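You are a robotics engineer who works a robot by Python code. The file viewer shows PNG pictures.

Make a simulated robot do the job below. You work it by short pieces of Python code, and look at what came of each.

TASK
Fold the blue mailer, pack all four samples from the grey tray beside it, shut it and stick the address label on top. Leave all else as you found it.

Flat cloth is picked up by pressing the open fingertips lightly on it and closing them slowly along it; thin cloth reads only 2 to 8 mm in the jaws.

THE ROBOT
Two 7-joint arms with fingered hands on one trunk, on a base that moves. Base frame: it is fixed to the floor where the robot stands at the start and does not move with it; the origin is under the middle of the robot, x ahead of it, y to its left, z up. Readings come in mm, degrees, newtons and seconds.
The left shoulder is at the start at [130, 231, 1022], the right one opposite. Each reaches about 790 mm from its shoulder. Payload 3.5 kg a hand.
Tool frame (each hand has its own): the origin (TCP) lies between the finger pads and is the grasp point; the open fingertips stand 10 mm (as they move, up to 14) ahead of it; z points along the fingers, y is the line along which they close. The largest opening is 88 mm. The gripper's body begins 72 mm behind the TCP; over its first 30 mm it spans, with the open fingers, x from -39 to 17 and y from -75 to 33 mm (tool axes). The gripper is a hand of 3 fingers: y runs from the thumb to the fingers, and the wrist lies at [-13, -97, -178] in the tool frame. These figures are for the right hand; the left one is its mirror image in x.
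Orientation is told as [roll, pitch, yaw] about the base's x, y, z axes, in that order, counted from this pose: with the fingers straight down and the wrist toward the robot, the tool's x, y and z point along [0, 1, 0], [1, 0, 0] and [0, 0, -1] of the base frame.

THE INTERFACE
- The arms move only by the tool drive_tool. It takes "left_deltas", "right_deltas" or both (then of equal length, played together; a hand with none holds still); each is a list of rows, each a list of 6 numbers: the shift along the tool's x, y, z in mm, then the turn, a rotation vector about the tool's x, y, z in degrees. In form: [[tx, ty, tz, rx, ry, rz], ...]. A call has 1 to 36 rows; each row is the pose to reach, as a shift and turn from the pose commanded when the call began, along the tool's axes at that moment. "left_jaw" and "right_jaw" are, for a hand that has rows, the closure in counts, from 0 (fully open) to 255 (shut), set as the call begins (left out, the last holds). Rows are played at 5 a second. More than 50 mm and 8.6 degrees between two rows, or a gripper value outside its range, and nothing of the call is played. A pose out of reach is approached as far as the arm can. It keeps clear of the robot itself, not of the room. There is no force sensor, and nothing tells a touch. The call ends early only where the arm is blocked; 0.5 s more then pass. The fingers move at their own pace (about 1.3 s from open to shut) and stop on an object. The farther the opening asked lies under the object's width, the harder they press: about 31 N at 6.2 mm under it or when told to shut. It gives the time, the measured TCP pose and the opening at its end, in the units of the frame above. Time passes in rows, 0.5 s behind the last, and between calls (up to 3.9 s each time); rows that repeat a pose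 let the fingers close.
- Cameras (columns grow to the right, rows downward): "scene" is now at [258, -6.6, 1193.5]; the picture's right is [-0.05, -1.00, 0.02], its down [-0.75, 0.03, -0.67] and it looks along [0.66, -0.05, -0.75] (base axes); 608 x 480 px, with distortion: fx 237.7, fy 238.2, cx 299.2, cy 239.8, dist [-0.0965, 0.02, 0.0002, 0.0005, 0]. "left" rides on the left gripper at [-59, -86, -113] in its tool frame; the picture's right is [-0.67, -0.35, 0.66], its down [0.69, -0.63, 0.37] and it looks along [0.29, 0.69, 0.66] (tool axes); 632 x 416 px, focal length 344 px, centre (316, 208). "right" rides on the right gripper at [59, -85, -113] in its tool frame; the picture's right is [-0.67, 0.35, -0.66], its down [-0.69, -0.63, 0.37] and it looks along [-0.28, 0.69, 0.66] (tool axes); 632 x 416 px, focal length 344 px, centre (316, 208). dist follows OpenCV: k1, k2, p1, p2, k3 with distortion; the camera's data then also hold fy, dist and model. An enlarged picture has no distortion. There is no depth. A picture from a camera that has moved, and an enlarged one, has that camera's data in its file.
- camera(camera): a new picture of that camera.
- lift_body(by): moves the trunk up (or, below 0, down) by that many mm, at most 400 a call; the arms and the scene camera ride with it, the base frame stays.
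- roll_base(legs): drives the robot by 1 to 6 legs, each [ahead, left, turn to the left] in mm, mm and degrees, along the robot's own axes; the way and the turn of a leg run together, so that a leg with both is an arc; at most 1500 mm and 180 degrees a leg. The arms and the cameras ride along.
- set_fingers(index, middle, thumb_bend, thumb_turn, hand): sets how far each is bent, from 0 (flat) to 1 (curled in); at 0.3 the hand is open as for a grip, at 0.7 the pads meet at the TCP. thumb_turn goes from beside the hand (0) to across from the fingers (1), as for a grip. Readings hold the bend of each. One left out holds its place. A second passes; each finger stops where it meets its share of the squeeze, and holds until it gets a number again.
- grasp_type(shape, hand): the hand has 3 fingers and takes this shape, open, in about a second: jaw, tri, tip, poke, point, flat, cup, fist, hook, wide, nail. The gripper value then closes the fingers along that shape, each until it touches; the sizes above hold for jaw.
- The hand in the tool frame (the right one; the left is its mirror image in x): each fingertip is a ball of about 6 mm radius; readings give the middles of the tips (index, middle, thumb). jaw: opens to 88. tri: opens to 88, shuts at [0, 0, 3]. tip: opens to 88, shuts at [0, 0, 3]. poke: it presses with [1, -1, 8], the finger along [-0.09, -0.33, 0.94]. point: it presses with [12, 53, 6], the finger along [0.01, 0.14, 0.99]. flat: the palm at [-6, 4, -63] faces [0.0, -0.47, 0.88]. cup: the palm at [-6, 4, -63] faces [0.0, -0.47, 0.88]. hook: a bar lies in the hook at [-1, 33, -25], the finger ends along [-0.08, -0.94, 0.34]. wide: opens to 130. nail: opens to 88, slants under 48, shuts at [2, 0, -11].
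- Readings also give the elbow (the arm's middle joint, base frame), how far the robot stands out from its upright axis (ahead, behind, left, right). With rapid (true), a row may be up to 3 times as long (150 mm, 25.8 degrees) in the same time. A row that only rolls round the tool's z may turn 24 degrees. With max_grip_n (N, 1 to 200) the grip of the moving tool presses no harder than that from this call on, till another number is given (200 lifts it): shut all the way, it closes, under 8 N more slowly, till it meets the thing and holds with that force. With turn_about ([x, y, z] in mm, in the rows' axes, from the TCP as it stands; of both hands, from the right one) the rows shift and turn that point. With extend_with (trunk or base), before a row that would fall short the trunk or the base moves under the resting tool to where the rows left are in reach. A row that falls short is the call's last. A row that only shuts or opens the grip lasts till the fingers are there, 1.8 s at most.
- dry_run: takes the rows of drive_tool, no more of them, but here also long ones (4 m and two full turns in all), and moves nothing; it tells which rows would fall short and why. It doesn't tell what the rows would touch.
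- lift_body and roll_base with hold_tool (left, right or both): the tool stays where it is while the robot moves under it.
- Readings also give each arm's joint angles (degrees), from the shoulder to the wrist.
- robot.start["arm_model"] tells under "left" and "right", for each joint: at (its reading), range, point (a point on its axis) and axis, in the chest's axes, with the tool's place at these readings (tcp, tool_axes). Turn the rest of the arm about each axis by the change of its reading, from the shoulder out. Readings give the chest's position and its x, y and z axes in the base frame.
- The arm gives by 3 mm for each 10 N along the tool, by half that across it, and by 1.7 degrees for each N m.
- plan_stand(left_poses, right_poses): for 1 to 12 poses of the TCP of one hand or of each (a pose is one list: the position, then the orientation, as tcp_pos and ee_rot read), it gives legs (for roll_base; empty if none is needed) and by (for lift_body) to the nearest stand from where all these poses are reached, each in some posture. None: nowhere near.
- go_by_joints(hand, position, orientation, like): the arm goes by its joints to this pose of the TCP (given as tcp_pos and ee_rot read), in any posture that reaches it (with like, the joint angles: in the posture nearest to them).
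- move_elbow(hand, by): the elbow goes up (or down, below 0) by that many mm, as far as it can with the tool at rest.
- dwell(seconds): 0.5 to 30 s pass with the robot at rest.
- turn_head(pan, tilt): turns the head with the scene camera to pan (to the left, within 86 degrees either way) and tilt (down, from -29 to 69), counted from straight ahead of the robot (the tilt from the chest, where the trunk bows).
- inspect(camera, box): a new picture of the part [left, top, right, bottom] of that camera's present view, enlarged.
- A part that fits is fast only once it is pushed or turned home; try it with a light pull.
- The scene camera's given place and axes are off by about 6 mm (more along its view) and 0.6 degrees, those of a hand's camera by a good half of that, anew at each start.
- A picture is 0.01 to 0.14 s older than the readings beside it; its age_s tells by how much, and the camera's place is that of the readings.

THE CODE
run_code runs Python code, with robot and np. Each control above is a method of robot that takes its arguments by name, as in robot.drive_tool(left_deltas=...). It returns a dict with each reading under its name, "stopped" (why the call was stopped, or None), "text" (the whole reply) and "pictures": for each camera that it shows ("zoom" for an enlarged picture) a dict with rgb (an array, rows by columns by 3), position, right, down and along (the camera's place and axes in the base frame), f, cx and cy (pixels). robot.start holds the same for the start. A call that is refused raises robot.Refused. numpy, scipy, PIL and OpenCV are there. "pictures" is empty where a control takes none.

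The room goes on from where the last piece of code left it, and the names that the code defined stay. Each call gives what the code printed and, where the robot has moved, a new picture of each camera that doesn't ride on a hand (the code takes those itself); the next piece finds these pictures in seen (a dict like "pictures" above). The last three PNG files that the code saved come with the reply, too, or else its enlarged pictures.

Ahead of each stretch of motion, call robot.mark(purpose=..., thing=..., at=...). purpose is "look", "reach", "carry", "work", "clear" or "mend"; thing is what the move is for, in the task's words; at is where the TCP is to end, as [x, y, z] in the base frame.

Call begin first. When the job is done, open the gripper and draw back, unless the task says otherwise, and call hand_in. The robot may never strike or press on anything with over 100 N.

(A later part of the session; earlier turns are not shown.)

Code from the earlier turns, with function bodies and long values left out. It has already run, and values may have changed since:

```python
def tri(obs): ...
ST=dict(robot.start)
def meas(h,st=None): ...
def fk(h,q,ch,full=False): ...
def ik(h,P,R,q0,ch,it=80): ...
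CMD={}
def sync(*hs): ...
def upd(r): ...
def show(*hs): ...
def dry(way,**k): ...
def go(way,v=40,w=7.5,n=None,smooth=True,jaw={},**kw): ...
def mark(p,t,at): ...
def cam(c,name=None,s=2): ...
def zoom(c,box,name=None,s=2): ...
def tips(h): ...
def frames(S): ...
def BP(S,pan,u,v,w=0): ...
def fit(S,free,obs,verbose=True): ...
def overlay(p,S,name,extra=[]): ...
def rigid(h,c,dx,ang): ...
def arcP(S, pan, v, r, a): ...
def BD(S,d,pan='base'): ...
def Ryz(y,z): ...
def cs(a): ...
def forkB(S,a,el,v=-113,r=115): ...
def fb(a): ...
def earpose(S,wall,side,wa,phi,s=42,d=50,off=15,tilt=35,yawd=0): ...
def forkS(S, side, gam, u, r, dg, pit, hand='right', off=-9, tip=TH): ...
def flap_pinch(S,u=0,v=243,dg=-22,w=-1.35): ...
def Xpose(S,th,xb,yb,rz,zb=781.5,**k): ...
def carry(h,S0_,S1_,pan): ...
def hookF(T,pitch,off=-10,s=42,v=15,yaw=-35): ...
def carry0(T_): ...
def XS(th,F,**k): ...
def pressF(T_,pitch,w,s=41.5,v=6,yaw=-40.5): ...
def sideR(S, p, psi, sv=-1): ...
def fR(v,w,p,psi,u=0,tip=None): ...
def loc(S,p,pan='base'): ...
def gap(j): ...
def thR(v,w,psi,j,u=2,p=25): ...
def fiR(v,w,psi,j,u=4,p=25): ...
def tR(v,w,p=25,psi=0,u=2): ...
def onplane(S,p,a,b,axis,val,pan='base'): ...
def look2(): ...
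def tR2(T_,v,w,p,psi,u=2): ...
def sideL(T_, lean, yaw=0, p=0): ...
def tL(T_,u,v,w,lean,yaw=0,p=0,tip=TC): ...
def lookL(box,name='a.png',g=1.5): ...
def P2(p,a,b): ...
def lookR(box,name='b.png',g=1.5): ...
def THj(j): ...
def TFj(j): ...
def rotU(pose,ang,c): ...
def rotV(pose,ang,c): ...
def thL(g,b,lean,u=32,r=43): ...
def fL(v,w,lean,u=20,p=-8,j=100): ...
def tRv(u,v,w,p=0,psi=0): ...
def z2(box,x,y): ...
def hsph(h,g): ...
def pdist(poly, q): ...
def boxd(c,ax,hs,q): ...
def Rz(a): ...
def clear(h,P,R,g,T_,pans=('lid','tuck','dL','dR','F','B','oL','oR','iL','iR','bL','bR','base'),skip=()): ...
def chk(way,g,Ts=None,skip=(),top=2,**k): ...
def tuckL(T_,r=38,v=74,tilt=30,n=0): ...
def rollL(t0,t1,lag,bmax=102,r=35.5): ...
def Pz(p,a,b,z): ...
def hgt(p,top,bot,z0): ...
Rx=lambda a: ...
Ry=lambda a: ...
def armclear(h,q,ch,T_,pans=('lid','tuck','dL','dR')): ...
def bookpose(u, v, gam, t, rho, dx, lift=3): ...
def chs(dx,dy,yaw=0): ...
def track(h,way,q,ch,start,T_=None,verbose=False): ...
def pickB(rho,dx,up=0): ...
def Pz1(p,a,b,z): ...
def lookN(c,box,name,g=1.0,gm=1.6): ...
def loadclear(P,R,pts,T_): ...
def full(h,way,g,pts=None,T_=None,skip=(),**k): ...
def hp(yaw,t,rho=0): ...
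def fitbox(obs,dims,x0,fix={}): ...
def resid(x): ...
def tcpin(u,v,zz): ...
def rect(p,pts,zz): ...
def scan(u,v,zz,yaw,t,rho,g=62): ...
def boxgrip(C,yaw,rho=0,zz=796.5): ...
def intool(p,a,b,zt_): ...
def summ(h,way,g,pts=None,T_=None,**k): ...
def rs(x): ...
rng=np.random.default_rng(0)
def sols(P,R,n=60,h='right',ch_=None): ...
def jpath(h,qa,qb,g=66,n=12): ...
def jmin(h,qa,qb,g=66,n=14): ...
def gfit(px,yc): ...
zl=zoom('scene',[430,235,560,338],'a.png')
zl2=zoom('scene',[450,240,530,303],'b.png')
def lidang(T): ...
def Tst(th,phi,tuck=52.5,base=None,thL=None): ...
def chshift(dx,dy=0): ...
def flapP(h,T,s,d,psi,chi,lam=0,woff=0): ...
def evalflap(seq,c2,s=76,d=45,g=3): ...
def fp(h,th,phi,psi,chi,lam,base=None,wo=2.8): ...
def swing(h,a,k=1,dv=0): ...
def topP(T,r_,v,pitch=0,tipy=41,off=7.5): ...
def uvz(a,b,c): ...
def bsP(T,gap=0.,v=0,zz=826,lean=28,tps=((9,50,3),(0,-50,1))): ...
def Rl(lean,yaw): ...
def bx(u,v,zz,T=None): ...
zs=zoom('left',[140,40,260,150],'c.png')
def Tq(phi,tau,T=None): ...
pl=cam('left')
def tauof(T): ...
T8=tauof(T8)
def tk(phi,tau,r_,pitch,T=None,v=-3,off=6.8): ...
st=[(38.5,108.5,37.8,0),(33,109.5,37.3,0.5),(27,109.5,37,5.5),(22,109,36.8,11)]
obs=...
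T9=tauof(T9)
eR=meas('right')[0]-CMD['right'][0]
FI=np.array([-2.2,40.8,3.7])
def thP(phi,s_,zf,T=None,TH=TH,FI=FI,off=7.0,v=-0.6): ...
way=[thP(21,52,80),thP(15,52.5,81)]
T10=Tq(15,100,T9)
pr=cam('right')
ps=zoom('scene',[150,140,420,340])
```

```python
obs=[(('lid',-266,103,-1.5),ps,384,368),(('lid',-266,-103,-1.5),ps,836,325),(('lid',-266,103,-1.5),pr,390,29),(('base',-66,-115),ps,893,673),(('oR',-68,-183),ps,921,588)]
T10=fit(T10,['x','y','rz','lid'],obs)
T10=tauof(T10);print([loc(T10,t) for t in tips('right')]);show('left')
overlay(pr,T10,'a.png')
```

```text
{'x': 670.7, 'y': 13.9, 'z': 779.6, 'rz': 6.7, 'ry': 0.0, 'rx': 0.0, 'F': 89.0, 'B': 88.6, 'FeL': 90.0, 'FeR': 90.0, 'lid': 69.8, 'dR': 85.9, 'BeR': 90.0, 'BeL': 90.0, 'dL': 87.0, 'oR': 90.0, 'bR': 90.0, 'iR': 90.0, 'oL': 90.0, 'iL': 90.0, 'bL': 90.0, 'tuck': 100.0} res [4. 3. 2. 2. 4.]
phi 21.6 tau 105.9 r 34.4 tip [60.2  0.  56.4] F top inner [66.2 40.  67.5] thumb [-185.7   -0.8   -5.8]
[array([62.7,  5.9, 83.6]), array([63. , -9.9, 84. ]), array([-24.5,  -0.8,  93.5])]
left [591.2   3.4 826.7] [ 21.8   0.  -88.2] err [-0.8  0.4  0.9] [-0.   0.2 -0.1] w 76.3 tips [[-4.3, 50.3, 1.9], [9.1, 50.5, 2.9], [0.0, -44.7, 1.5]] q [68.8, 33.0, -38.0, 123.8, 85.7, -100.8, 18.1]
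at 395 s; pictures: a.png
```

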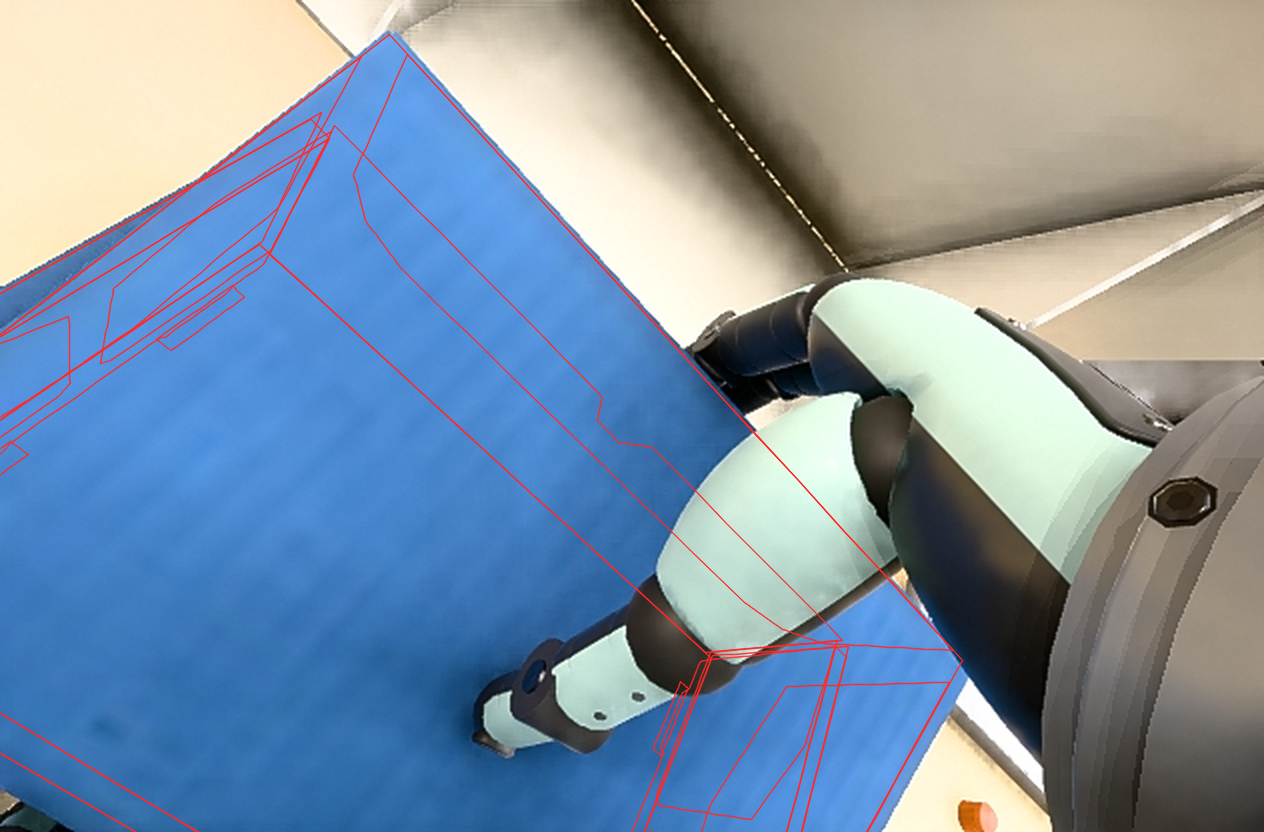

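```python
TH2=np.array([-0.3,-46.5,2.2]);FI2=np.array([-2.2,45,3]);eR=np.array([2.6,0.3,-1.0])
way=[thP(16,52,84,T10,TH2,FI2),thP(9,52.5,84,T10,TH2,FI2),thP(2,53,84,T10,TH2,FI2)]
for P,R in way: print(P.round(1),loc(T10,P+eR+R@FI2),loc(T10,P+eR+R@TH2))
mark('work','lid of the mailer',way[-1][0])
r=go({'right':way},v=3,w=2.2,jaw={'right':100})
show()
T11=Tq(5,92,T10)
pr=cam('right');overlay(pr,T11,'a.png');ps=zoom('scene',[150,140,420,340]);overlay(ps,T11,'b.png')
```

```text
[694.1  16.4 870.1] [71.6 -2.5 84.8] [-20.6  -0.6  90.9]
[696.7  16.7 867.3] [74.5 -2.5 84.9] [-17.9  -0.6  85. ]
[698.4  16.9 864.2] [76.3 -2.5 84.8] [-15.9  -0.6  78.8]
left [591.2   3.5 826.9] [ 21.8   0.  -88.2] err [-0.8  0.5  1.1] [-0.   0.2 -0.1] w 86.3 tips [[-4.3, 50.3, 1.9], [10.1, 49.9, 3.6], [-0.1, -49.8, 1.0]] q [68.8, 33.1, -38.0, 123.8, 85.8, -100.8, 17.9]
right [698.7  17.9 866.9] [ 0.1 -3.1  7.1] err [0.3 1.  2.7] [-0.   1.1  0.4] w 80.8 tips [[4.7, 44.9, 2.8], [-9.6, 45.7, 3.2], [-0.8, -48.1, 1.8]] q [96.2, 38.5, -59.2, 104.8, 83.8, -111.7, 110.1]
at 396 s; pictures: scene, a.png, b.png
```

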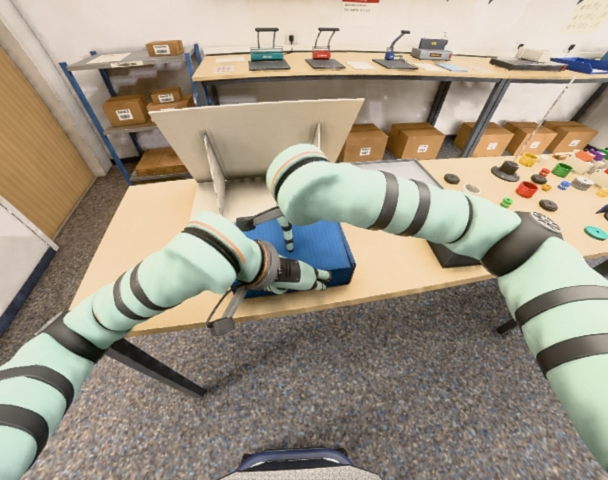

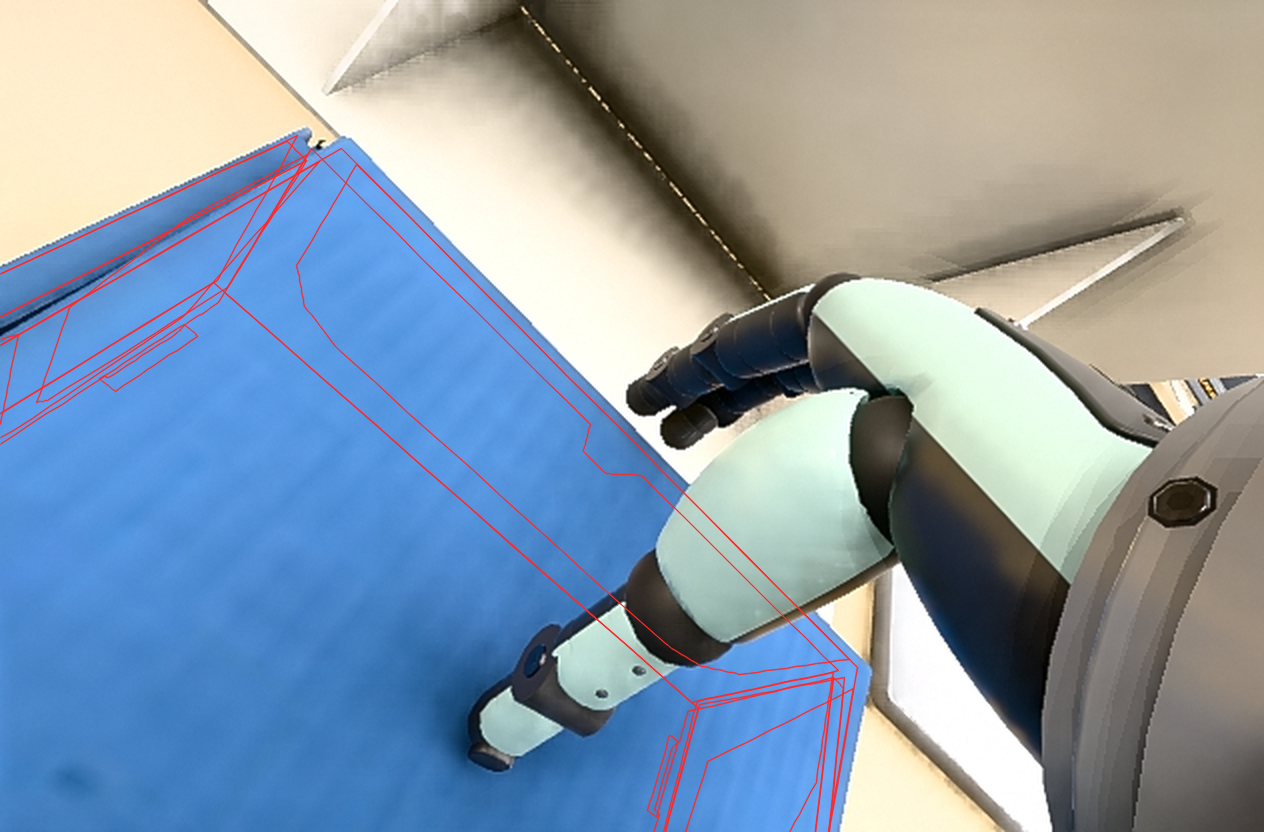

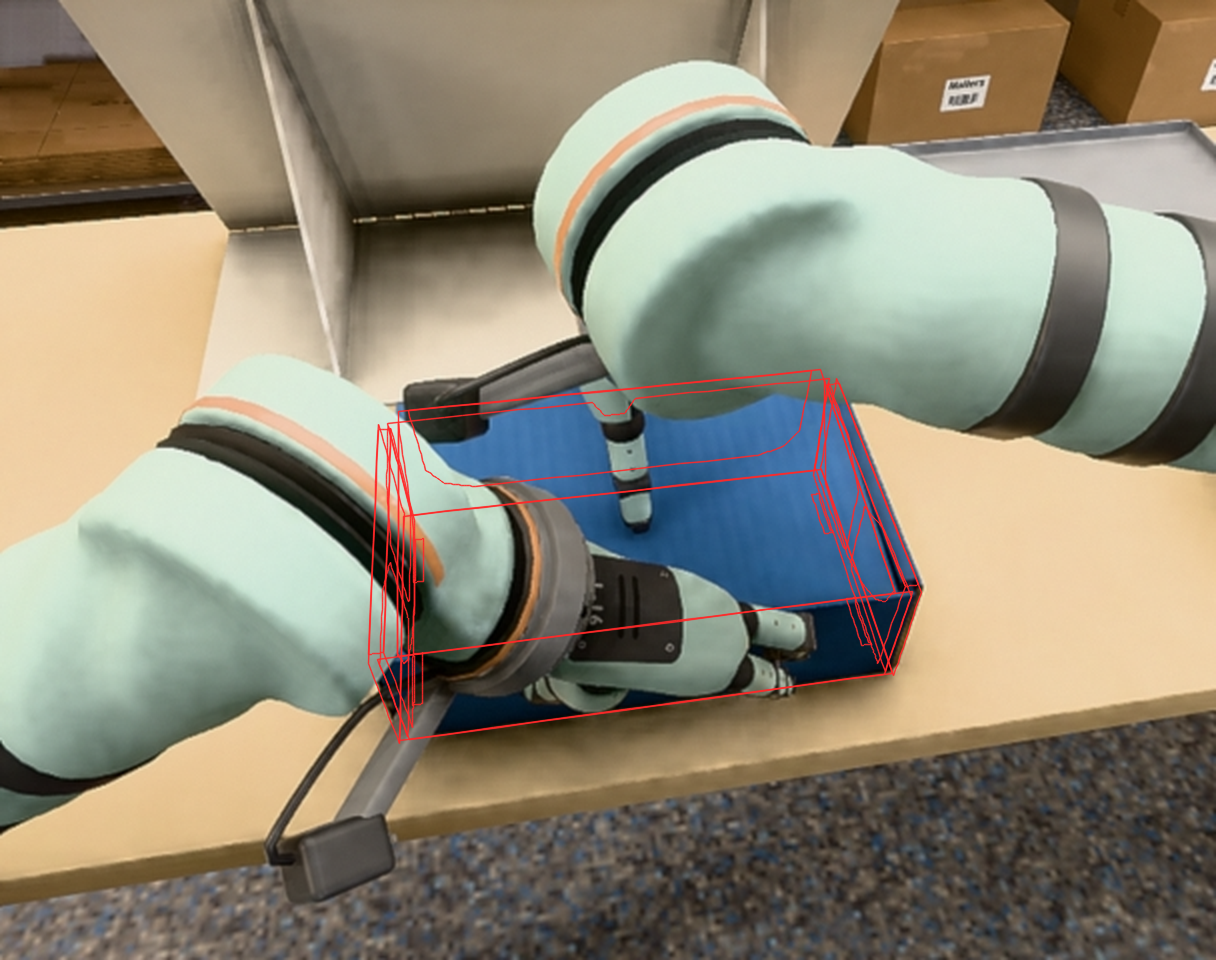

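```python
A=tri([P2(zl,565,608),P2(zs,470,445)]);B_=tri([P2(zl,912,578),P2(zs,441,293)]);print(A,B_)
print(tri([P2(zl,545,748),P2(zs,517,350)]),tri([P2(zl,1102,697),P2(zs,468,138)]),tri([P2(zl,345,878),P2(zs,916,445)]))
```

```text
(array([ 676.7, -342.6,  855.1]), [1.2, 1.2]) (array([ 679.9, -418.6,  855.6]), [0.7, 0.7])
(array([ 649. , -322.4,  853.3]), [0.7, 0.7]) (array([ 654.8, -440.1,  853.4]), [0.5, 0.5]) (array([ 649.1, -325.9,  780.8]), [0.7, 0.7])
at 396 s; pictures: none, as the robot has not moved
```

```python
zL=855.3
CL,WL=rect(zl2,[(129,196),(607,166),(1211,862),(643,909)],zL)
print('bar',[Pz(zl2,a,b,854.5).round(1) for a,b in [(144,333),(794,290),(828,332),(168,375)]])
print('top',[Pz(zl,a,b,854).round(1) for a,b in [(243,293),(716,259),(1102,697),(545,748)]])
print('disc',Pz(zl,765,192,790).round(0),'blue',Pz(zl,1085,450,810).round(0),'tray',Pz(zl,400,65,790).round(0),'mug',Pz(zl,560,85,778).round(0))
```

```text
[[789.0, -337.4], [792.6, -413.3], [679.4, -419.2], [675.7, -342.9]] [ 734.2 -378.2  855.3] [np.float64(76.0), np.float64(113.4), np.float64(76.3), np.float64(113.4)] [np.float64(-87.3), np.float64(-177.0), np.float64(92.7), np.float64(2.8)]
bar [array([ 764.7, -327.2,  854.5]), array([ 769.4, -427.3,  854.5]), array([ 761.9, -427.2,  854.5]), array([ 757.4, -326.8,  854.5])]
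top [array([ 754.5, -318.1,  854. ]), array([ 760.6, -436. ,  854. ]), array([ 654.1, -439.5,  854. ]), array([ 648.2, -322. ,  854. ])]
disc [ 828. -547.  790.] blue [ 732. -543.  810.] tray [ 880. -469.  790.] mug [ 881. -528.  778.]
at 396 s; pictures: none, as the robot has not moved
```

```python
def fiP(u,zf,pitch,T=None,v=-2.5):
    T=T or T10;R=hp(T['rz'],pitch);c=BP(T,'base',u,v,zf);return c-R@FI2-eR,R
PL,RL=CMD['left'];eu=Rz(T10['rz'])@[1,0,0];ev=Rz(T10['rz'])@[0,1,0]
Lw=[(PL+uvz(-18,22,4),Rl(20,-95)),(PL+uvz(-34,75,35),Rl(12,-92)),(np.array([530,135,895.]),Rl(4,-90)),(np.array([528,150,905.]),Rl(0,-90))]
Rw=[fiP(75,97,-2),fiP(56,98,4),fiP(51,88,6),fiP(51,73,6)]
dry({'left':Lw,'right':Rw},v=[16,24,26,5],w=5)
mark('work','lid of the mailer',Rw[-1][0])
r=go({'left':Lw,'right':Rw},v=[16,24,26,5],w=5)
show();print([loc(T10,t) for t in tips('right')])
T11=Tq(0,90,T10)
pr=cam('right');overlay(pr,T11,'a.png');ps=zoom('scene',[150,140,420,340]);overlay(ps,T11,'b.png');pl=cam('left','c.png')
```

```text
11 rows: every row is in reach
left fingertips at the last pose, as now bent (base frame): [[529.0, 100.0, 903.0], [544.0, 102.0, 901.0], [522.0, 200.0, 904.0]]
right fingertips at the last pose, as now bent (base frame): [[720.0, 25.0, 852.0], [722.0, 11.0, 852.0], [629.0, 8.0, 864.0]]
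left [530.2 151.2 905.7] [ -0.1  -0.3 -83.3] err [2.2 1.2 0.7] [-0.3  0.1 -0.1] w 86.3 tips [[-4.3, 50.3, 1.9], [10.1, 49.9, 3.6], [-0.1, -49.8, 1.0]] q [65.1, 63.3, -17.1, 130.5, 133.0, -101.6, 24.1]
right [676.  16. 860.] [0.1 5.8 6.8] err [ 1.9  2.  -0.5] [ 0.1 -0.2  0.1] w 77.9 tips [[4.7, 44.9, 2.8], [-9.6, 45.7, 3.2], [0.0, -45.1, 2.7]] q [98.2, 38.9, -60.0, 103.4, 95.4, -114.3, 111.7]
[array([50.4,  6.3, 73.9]), array([51.2, -8.1, 73.4]), array([-40. ,   1.4,  83.1])]
at 399 s; pictures: scene, a.png, b.png, c.png
```

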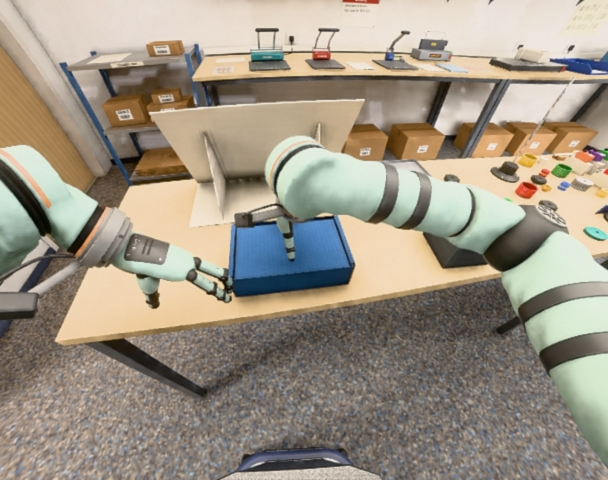

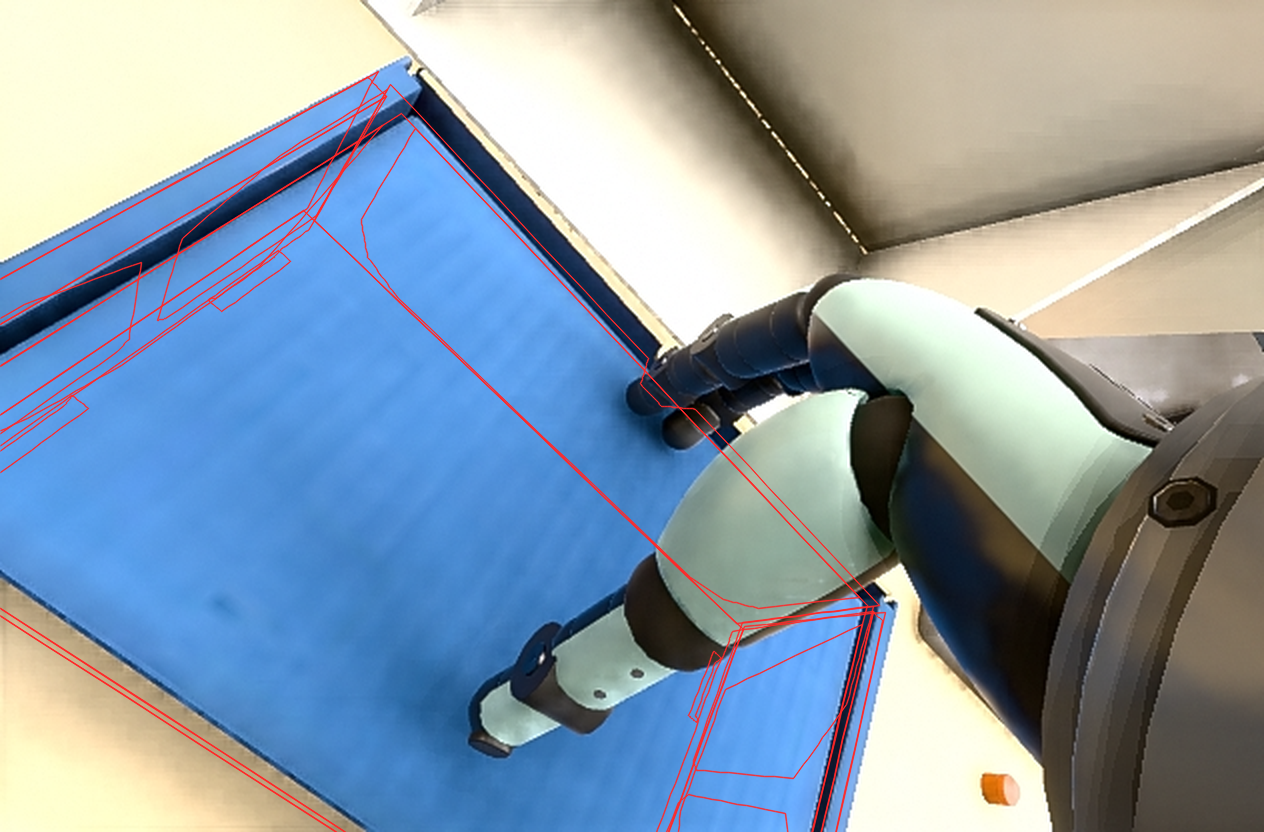

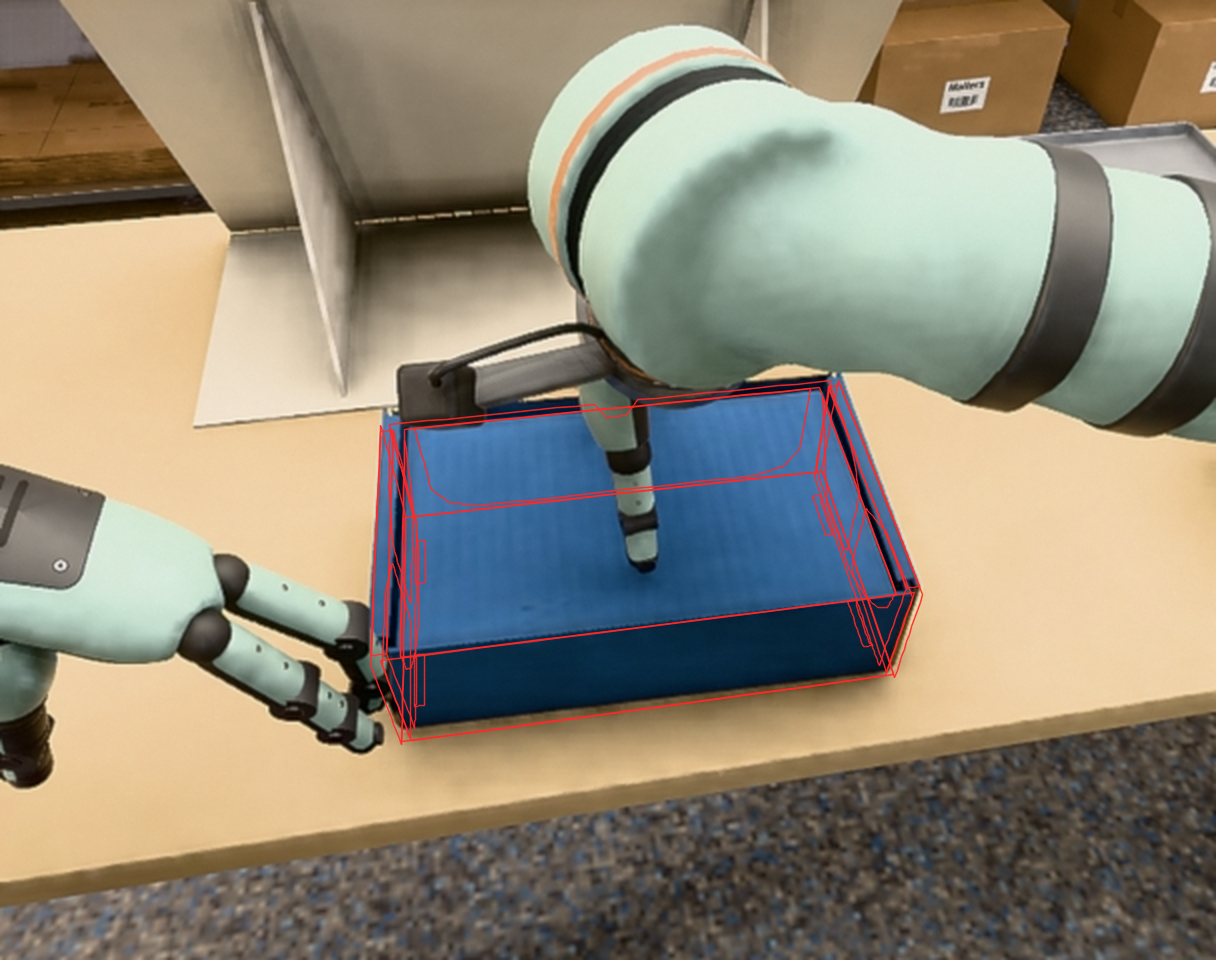

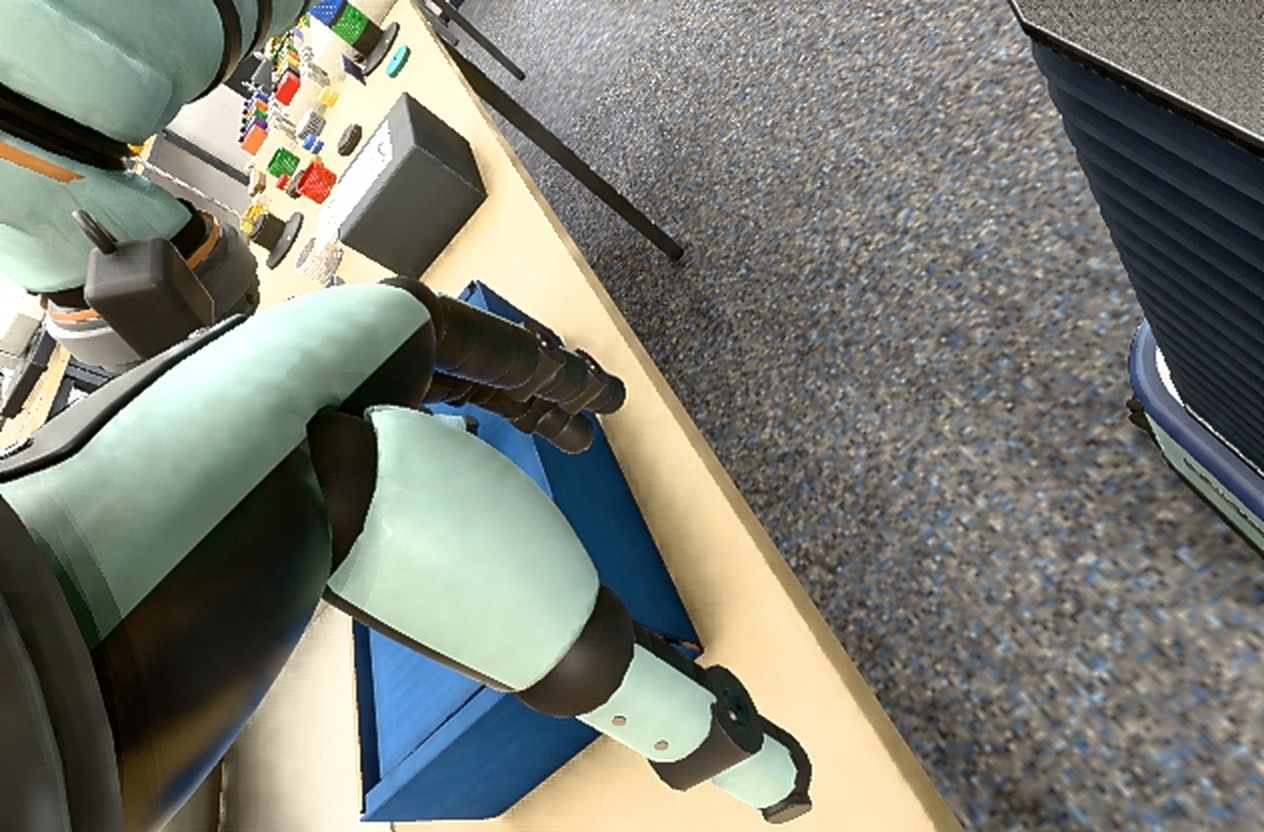

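```python
obs=[(('base',-66,115),ps,409,727),(('base',-66,-115),ps,888,671),(('oR',-68,-183),ps,916,586),(('oL',68,183,-1.5),ps,384,410),(('oR',68,-183,-1.5),ps,840,373),(('oL',68,183,-1.5),pr,409,57),(('oR',68,-183,-1.5),pr,897,604),(('lid',-266,103,-1.5),pr,414,113)]
T12=fit(T11,['x','y','rz','lid'],obs);print(lidang(T12));T12['dL']=T12['dR']=88
def pinchL(yaw,p,c): R=hp(yaw,p);return np.array(c,float)-R@[-1,-2.5,3],R
qn=np.array(ST['right_joint angles'])
for dx,dy in [(150,-30),(150,-100),(110,-120),(60,-200)]:
    c2=chshift(dx,dy)
    for p_ in (60,75):
        P,R=pinchL(2.9,p_,[779,-375.8,857]);q=qn.copy()
        for s_ in np.linspace(0,1,6): q,e=ik('right',P+[0,0,60*(1-s_)],hp(2.9,p_*s_),q,c2)
        q,e=ik('right',P,R,q,c2);pts=fk('right',q,c2,True)[2]
        out=[q.round(0),round(e,1),round(np.linalg.norm(pts[5]-pts[1]))]
        Pq=BP(T12,'base',0,-45,115)
        for s_ in np.linspace(0,1,8): q,e=ik('right',P+(Pq-P)*s_+[0,0,40*np.sin(np.pi*s_)],hp(2.9-86*s_,p_+(55-p_)*s_),q,c2)
        pts=fk('right',q,c2,True)[2]
        print(dx,dy,p_,out,'place',q.round(0),round(e,1),round(np.linalg.norm(pts[5]-pts[1])),pts[3].round(0))
```

```text
{'x': 677.7, 'y': 14.5, 'z': 779.6, 'rz': 5.6, 'ry': 0.0, 'rx': 0.0, 'F': 89.0, 'B': 88.6, 'FeL': 90.0, 'FeR': 90.0, 'lid': 93.9, 'dR': 85.9, 'BeR': 90.0, 'BeL': 90.0, 'dL': 87.0, 'oR': 90.0, 'bR': 90.0, 'iR': 90.0, 'oL': 90.0, 'iL': 90.0, 'bL': 90.0, 'tuck': 90.0} res [10.  6.  1.  3.  1.  8.  5.  7.]
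-2.5321159566919444
150 -30 60 [array([  91.,   71.,  -66.,   71.,  160., -147.,   79.]), np.float64(0.0), 511] place [ 146.   61. -116.  127.  138.  -50.  170.] 0.1 315 [ 604. -365. 1206.]
150 -30 75 [array([ 101.,   69.,  -88.,   65.,  162., -141.,   69.]), np.float64(37.9), 526] place [ 146.   61. -116.  127.  138.  -50.  170.] 0.1 315 [ 604. -365. 1207.]
150 -100 60 [array([  95.,   66.,  -70.,   77.,  160., -142.,   86.]), np.float64(0.0), 496] place [ 150.   46. -116.  119.  143.  -44.  170.] 0.2 348 [ 618. -358. 1225.]
150 -100 75 [array([ 106.,   65.,  -92.,   71.,  162., -131.,   73.]), np.float64(42.9), 511] place [ 150.   46. -116.  119.  144.  -44.  170.] 0.0 349 [ 618. -358. 1225.]
110 -120 60 [array([ 100.,   57.,  -73.,   62.,  160., -144.,   83.]), np.float64(0.0), 534] place [ 142.   43. -110.  108.  144.  -53.  170.] 0.1 392 [ 602. -370. 1196.]
110 -120 75 [array([  98.,   53.,  -73.,   51.,  162., -151.,   82.]), np.float64(48.2), 554] place [ 143.   43. -110.  108.  144.  -53.  170.] 0.0 392 [ 602. -369. 1196.]
60 -200 60 [array([ 106.,   34.,  -72.,   29.,  158., -151.,   79.]), np.float64(0.1), 582] place [ 135.   28. -102.   83.  148.  -64.  170.] 0.0 478 [ 577. -378. 1152.]
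60 -200 75 [array([ 107.,   23.,  -71.,    8.,  162., -162.,   77.]), np.float64(46.3), 590] place [ 125.  -11.   -9.    4.   94. -132.  170.] 78.1 589 [ 536. -223. 1072.]
at 399 s; pictures: none, as the robot has not moved
```

```python
def manifold(P,R,c2,n=50):
    out=[]
    for _ in range(n):
        q0=np.array([rng.uniform(50,160),rng.uniform(10,90),rng.uniform(-140,0),90,rng.uniform(60,160),rng.uniform(-150,-40),rng.uniform(40,170)])
        q,e=ik('right',P,R,q0,c2,it=100)
        if e<0.5 and q[5]<0 and q[4]>0 and q[2]<20: out.append(np.r_[q,fk('right',q,c2,True)[2][3]])
    out=np.array(out)
    if len(out): out=out[np.argsort(out[:,2])]
    return out
for dx,dy in [(150,-60),(120,-150),(80,-230)]:
    c2=chshift(dx,dy);print('base',dx,dy)
    for nm,(P,R) in [('pick55',pinchL(2.9,55,[779,-375.8,857])),('place55',pinchL(-84.4,55,BP(T12,'base',0,-45,110))),('place40',pinchL(-84.4,40,BP(T12,'base',0,-45,110))),('place70',pinchL(-84.4,70,BP(T12,'base',0,-45,110)))]:
        M=manifold(P,R,c2,24);print(' ',nm,len(M))
        if len(M):
            for m in M[[0,len(M)//2,-1]]: print('     ',m.round(0))
```

```text
base 150 -60
  pick55 24
      [ 132.   68. -133.   79.  162.  -99.   44.  614. -444. 1145.]
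      [  94.   73.  -70.   79.  153. -134.   76.  608. -492. 1037.]
      [  82.   68.  -47.   79.  160. -156.   95.  611. -490.  993.]
  place55 24
      [ 153.   52. -123.  124.  144.  -41.  164.  602. -348. 1233.]
      [ 149.   54. -119.  124.  139.  -45.  170.  610. -360. 1220.]
      [ 149.   54. -119.  124.  139.  -45.  170.  610. -360. 1219.]
  place40 24
      [ 161.   40. -126.  118.  153.  -53.  169.  586. -286. 1261.]
      [ 160.   41. -125.  118.  152.  -54.  170.  587. -287. 1260.]
      [ 143.   49. -105.  119.  140.  -71. -170.  633. -335. 1202.]
  place70 24
      [ 153.   55. -132.  128.  162.  -22.  130.  599. -368. 1227.]
      [ 130.   65. -105.  129.  127.  -40.  170.  625. -427. 1148.]
      [ 130.   65. -104.  129.  127.  -40.  170.  625. -428. 1147.]
base 120 -150
  pick55 24
      [ 121.   59. -111.   73.  160. -108.   61.  622. -502. 1108.]
      [ 100.   60.  -73.   73.  153. -133.   83.  624. -525. 1035.]
      [  88.   54.  -48.   72.  162. -162.  108.  627. -519.  982.]
  place55 24
      [ 147.   37. -114.  106.  148.  -47.  169.  605. -364. 1210.]
      [ 146.   37. -113.  106.  147.  -47.  170.  607. -366. 1208.]
      [ 146.   37. -113.  106.  147.  -48.  170.  607. -366. 1207.]
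  place40 23
      [ 156.   26. -121.   98.  162.  -60.  169.  574. -300. 1236.]
      [ 156.   26. -120.   98.  161.  -61.  170.  575. -301. 1235.]
      [ 156.   26. -120.   98.  161.  -61.  170.  575. -301. 1235.]
  place70 23
      [ 140.   44. -114.  113.  144.  -30.  157.  618. -406. 1186.]
      [ 133.   46. -105.  113.  132.  -37.  170.  631. -425. 1156.]
      [ 133.   46. -105.  113.  132.  -37.  170.  631. -425. 1155.]
base 80 -230
  pick55 24
      [ 116.   43.  -99.   54.  162. -119.   69.  618. -509. 1073.]
      [ 105.   42.  -73.   54.  153. -136.   84.  621. -519. 1029.]
      [  96.   37.  -49.   53.  154. -162.  105.  622. -511.  987.]
  place55 22
      [ 144.   21. -113.   83.  160.  -55.  164.  573. -367. 1181.]
      [ 140.   23. -107.   83.  152.  -59.  170.  585. -378. 1166.]
      [ 140.   23. -107.   83.  152.  -59.  170.  585. -378. 1166.]
  place40 0
  place70 24
      [ 140.   28. -114.   91.  162.  -35.  147.  586. -403. 1173.]
      [ 127.   32.  -97.   91.  136.  -47.  170.  613. -435. 1119.]
      [ 127.   32.  -97.   91.  136.  -47.  170.  613. -435. 1119.]
at 399 s; pictures: none, as the robot has not moved
```

```python
sync('right');P0,R0=CMD['right']
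way=[(P0+[0,0,22],R0),(np.array([678,-80,925.]),hp(6,16)),(np.array([680,-310,935.]),hp(3,42))]
vv=[14,36,45]
summ('right',way,90,T_=T12,v=vv,w=6);dry({'right':way},v=vv,w=6)
mark('reach','address label',[776,-376,858])
r=go({'right':way},v=vv,w=6)
show('right')
ps=zoom('scene',[200,175,380,317],'a.png');pl=cam('left');overlay(pl,T12,'c.png');overlay(ps,T12,'b.png')
```

```text
10 hand (13, 'lid', 'tipM', 0) arm (124, 'disp', 10, 0) ik 0.2 load (0,) q [  99.   39.  -60.   73.   97. -141.   79.] [ 102.   71.  -54.  102.  150. -115.  111.]
10 rows: every row is in reach
right fingertips at the last pose, as now bent (base frame): [[713.0, -305.0, 903.0], [714.0, -319.0, 903.0], [647.0, -313.0, 965.0]]
right [ 683.1 -310.2  936.7] [ 0.  43.1  3. ] err [ 3.1 -0.2  1.7] [-0.1  1.1  0. ] w 78.7 tips [[4.7, 44.9, 2.8], [-9.4, 44.9, 3.4], [0.0, -45.1, 2.7]] q [101.8, 70.6, -61.2, 72.2, 152.2, -142.1, 79.6]
at 402 s; pictures: scene, a.png, c.png, b.png
```

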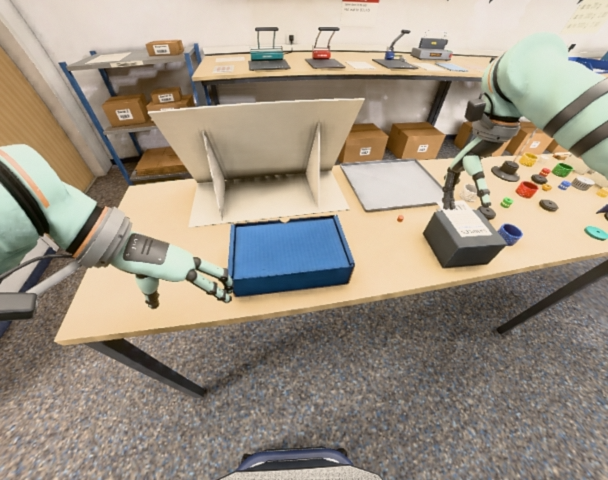

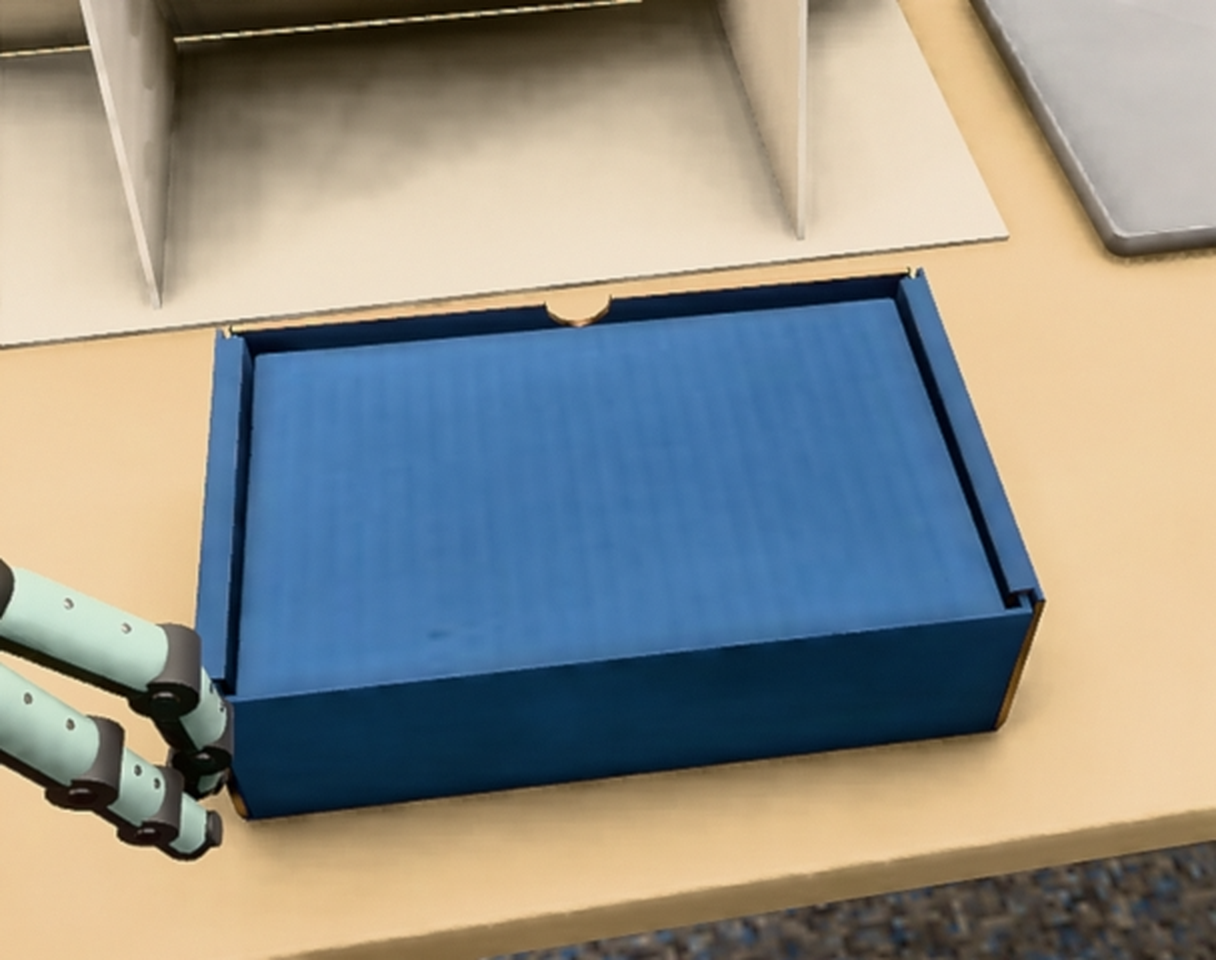

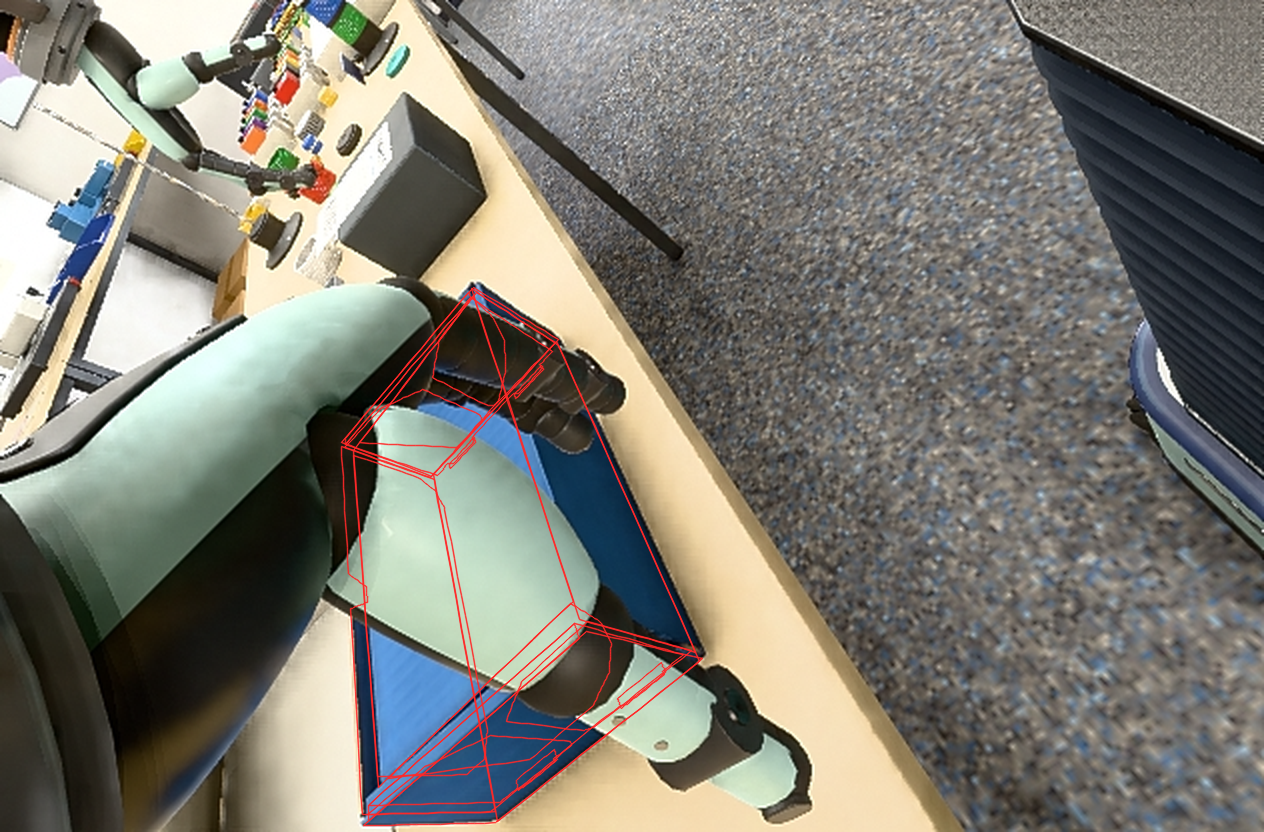

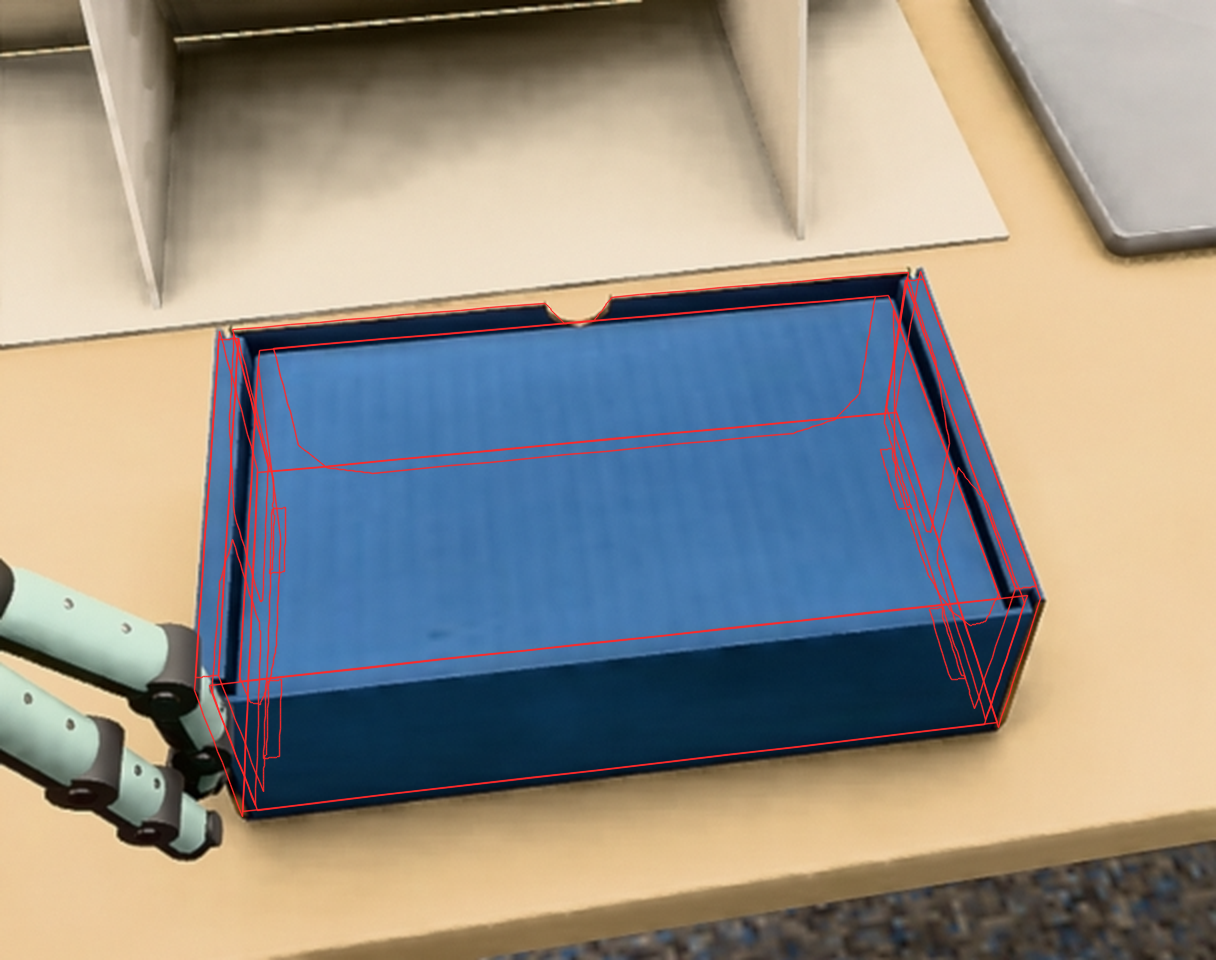

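```python
mark('reach','address label',[776,-376,858])
r=upd(robot.roll_base(legs=[[135,-60,0]]));print(r['stopped'],ST['robot x, y, heading']);sync();show()
pr=cam('right','a.png');zl3=zoom('scene',[400,200,540,311],'b.png');pl=cam('left','c.png')
```

```text
None [249.4, -43.9, 0.5]
left [666.1  91.2 907. ] [ -0.3  -0.1 -83.1] err [0. 0. 0.] [0. 0. 0.] w 86.3 tips [[-4.3, 50.3, 1.9], [10.1, 49.9, 3.6], [-0.1, -49.8, 1.0]] q [65.3, 63.4, -17.1, 130.6, 133.2, -101.6, 24.3]
right [ 822.4 -368.9  935. ] [-0.1 43.2  3.2] err [0. 0. 0.] [0. 0. 0.] w 78.7 tips [[4.7, 44.9, 2.8], [-9.4, 44.9, 3.4], [0.0, -45.1, 2.7]] q [101.8, 70.6, -61.2, 72.3, 152.1, -142.1, 79.7]
at 404 s; pictures: scene, a.png, b.png, c.png
```

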